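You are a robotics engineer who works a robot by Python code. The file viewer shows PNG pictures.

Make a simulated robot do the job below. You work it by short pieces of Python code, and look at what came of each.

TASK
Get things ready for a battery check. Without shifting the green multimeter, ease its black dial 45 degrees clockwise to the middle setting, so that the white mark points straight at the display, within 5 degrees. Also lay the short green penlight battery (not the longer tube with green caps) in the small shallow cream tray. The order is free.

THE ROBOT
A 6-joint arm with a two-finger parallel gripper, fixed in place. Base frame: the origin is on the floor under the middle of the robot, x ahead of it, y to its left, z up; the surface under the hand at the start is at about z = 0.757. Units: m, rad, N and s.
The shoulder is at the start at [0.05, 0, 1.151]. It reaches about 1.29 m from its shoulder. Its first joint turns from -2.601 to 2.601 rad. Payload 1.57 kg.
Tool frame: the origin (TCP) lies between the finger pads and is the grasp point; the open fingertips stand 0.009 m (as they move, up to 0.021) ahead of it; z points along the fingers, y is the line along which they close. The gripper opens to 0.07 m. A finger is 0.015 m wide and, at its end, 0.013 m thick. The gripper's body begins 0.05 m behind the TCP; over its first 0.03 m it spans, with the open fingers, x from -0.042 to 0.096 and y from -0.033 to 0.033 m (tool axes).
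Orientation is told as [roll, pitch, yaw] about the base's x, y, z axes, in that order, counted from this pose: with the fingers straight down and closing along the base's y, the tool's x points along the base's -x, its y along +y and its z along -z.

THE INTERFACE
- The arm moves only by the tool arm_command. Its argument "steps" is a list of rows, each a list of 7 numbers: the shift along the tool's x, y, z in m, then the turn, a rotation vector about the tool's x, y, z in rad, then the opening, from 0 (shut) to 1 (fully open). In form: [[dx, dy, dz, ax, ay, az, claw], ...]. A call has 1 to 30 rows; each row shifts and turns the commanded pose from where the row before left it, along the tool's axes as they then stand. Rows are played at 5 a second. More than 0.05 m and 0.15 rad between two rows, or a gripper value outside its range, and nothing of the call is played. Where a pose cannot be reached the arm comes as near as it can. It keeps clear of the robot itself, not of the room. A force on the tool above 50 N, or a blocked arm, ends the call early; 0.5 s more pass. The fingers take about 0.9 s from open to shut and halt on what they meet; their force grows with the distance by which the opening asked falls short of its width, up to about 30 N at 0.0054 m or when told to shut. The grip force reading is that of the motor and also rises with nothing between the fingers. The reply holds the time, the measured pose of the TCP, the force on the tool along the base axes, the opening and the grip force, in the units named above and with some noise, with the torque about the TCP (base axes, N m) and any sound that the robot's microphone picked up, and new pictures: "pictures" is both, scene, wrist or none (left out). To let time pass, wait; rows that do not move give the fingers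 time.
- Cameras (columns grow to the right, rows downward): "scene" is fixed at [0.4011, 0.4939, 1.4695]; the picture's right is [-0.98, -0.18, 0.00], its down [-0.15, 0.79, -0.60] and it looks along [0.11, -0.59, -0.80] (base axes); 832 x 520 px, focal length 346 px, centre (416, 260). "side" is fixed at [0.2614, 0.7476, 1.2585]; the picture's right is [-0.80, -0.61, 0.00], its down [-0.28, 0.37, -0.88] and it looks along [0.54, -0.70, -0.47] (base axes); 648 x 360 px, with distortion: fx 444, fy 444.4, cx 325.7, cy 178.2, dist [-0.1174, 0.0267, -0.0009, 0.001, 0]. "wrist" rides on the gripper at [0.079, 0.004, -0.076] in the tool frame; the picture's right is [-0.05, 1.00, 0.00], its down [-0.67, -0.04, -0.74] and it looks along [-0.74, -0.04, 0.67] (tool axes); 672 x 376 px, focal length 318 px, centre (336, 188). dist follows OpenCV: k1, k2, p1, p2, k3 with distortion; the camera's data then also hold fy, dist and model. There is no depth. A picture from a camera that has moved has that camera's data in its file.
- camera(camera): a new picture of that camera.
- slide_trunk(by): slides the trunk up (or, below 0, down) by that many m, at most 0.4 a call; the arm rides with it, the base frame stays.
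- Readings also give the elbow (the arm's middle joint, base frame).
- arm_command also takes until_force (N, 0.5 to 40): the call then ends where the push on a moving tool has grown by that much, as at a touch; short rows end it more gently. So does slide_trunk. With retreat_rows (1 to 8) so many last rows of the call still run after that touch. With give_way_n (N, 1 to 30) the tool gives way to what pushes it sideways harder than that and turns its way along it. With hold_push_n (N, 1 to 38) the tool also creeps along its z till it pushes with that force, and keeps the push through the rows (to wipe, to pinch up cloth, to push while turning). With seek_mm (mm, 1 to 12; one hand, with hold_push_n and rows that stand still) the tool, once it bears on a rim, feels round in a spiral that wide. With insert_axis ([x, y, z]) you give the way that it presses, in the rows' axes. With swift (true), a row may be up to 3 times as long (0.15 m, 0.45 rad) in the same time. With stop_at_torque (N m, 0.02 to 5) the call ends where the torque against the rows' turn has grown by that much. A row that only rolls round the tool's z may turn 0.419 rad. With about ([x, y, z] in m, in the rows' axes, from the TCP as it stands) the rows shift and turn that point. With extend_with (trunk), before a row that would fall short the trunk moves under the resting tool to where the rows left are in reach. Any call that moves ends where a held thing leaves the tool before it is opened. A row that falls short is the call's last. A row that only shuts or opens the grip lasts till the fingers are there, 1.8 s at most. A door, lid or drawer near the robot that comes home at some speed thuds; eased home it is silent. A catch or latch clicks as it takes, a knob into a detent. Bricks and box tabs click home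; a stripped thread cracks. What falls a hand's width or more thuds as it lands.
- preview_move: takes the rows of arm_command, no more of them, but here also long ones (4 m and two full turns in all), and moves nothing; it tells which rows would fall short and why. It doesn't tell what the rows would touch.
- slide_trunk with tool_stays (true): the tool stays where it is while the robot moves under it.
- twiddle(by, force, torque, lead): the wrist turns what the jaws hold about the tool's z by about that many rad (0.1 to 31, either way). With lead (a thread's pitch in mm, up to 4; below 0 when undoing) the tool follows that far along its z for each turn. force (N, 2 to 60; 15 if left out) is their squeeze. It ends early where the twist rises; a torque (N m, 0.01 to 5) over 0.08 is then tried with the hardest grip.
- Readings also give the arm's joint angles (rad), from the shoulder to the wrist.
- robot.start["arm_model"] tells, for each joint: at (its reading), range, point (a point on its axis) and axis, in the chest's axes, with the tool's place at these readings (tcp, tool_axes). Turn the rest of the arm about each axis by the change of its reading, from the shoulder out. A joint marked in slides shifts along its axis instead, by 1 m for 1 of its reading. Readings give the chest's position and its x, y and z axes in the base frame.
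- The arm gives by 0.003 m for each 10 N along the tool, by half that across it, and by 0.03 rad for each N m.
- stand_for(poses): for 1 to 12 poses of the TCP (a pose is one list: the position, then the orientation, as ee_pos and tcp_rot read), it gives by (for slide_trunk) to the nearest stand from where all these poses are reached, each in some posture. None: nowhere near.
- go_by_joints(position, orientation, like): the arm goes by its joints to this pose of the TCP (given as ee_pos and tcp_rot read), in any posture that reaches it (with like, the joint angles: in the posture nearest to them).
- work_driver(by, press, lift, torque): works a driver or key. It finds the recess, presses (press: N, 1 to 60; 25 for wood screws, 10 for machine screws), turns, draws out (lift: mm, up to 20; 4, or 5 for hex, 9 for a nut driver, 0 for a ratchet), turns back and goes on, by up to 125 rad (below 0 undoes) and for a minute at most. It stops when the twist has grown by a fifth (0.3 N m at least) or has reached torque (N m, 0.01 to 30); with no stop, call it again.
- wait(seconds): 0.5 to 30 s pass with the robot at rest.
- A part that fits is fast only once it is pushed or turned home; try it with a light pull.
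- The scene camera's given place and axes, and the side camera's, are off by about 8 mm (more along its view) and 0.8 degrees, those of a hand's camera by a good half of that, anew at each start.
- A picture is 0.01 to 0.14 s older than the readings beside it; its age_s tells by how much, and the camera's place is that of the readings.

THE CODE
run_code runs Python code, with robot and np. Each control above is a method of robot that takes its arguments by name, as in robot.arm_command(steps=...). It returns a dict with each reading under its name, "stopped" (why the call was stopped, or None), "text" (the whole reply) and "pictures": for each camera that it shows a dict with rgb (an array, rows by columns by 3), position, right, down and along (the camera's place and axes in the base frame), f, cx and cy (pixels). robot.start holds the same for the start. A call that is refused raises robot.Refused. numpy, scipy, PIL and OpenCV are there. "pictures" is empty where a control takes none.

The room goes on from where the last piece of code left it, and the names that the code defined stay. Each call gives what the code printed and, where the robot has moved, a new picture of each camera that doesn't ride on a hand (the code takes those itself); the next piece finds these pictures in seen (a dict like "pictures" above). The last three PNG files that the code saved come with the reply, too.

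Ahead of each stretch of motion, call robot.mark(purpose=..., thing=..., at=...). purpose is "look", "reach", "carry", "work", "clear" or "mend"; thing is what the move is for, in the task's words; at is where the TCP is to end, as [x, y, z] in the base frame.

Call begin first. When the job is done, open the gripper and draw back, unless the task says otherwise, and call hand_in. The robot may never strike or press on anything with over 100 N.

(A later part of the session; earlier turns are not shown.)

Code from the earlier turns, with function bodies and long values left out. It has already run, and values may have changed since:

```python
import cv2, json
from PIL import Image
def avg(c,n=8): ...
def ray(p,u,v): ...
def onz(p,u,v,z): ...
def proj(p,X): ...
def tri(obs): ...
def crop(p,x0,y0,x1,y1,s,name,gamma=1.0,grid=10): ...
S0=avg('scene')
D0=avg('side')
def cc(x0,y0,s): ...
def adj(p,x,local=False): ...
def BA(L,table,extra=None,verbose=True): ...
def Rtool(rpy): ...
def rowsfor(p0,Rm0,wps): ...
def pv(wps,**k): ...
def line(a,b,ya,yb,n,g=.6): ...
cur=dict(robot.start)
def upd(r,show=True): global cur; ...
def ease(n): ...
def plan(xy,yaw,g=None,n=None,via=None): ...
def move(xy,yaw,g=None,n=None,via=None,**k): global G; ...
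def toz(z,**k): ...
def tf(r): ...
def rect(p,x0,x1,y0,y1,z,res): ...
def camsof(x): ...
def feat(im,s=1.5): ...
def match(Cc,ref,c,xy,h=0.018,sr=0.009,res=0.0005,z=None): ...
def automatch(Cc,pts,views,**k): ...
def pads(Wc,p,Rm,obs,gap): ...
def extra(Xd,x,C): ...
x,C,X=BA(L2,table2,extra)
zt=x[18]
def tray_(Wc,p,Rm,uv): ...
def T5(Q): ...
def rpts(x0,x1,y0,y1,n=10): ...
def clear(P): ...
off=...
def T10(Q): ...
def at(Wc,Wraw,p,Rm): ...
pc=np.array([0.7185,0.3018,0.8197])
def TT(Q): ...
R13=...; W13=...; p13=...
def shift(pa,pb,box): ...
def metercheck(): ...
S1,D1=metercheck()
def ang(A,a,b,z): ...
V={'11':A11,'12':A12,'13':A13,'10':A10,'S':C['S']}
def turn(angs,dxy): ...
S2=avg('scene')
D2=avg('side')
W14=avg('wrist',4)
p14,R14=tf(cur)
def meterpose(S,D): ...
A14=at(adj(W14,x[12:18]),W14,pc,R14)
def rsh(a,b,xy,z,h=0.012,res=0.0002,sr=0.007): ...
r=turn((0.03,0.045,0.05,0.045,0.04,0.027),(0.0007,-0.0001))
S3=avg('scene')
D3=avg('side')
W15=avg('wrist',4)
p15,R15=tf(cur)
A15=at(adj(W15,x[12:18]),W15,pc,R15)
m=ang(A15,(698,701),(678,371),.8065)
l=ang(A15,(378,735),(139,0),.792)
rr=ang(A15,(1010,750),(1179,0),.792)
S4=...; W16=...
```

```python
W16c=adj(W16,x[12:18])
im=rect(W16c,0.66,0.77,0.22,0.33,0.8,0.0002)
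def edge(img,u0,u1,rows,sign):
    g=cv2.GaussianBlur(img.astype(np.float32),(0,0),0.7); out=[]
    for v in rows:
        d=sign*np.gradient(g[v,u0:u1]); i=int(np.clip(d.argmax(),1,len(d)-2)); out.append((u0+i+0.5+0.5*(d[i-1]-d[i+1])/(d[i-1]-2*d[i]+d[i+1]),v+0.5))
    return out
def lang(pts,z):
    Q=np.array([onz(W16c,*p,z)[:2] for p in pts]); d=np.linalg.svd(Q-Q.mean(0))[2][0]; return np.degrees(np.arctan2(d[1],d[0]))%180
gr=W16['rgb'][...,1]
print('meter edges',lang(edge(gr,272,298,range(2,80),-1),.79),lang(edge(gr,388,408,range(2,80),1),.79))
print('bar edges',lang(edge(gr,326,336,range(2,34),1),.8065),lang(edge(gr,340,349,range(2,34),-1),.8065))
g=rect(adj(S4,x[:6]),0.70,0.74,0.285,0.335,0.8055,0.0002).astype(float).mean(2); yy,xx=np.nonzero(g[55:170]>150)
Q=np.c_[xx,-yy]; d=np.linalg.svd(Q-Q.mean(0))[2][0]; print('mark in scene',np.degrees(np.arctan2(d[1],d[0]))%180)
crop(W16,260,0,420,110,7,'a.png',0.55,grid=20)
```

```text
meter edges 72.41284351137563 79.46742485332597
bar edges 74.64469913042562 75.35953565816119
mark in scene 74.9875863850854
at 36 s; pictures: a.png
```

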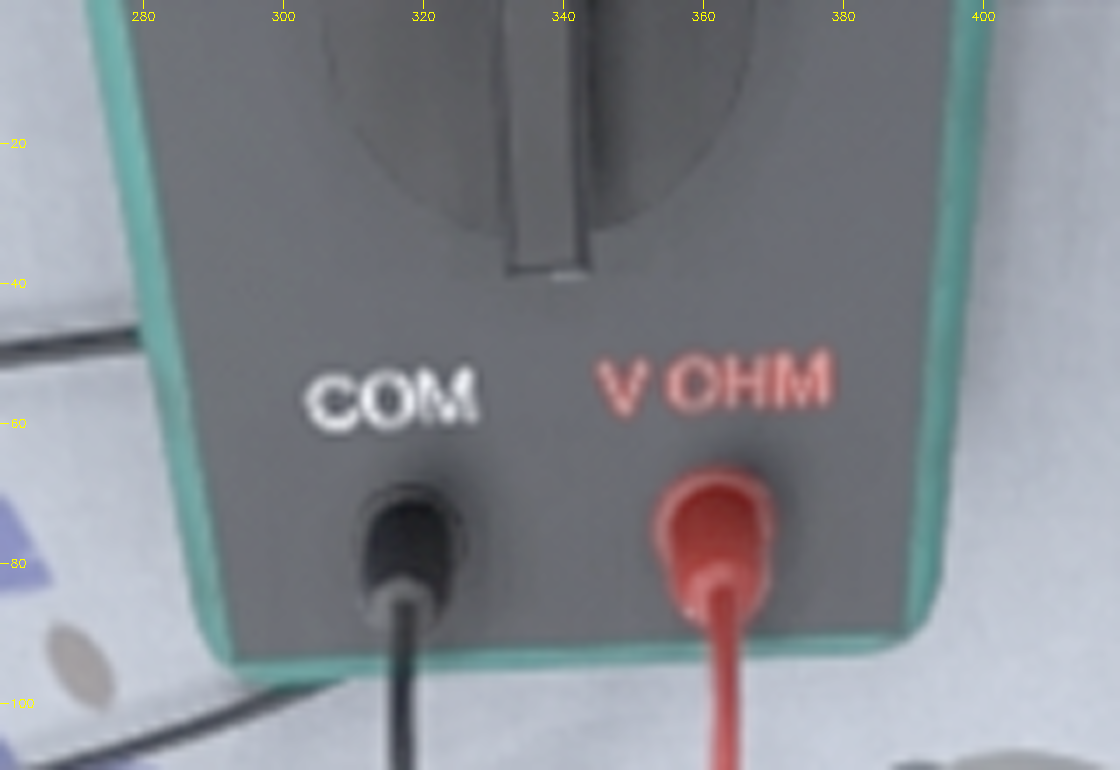

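Request:
hand_in()

```text
Handed in.
```

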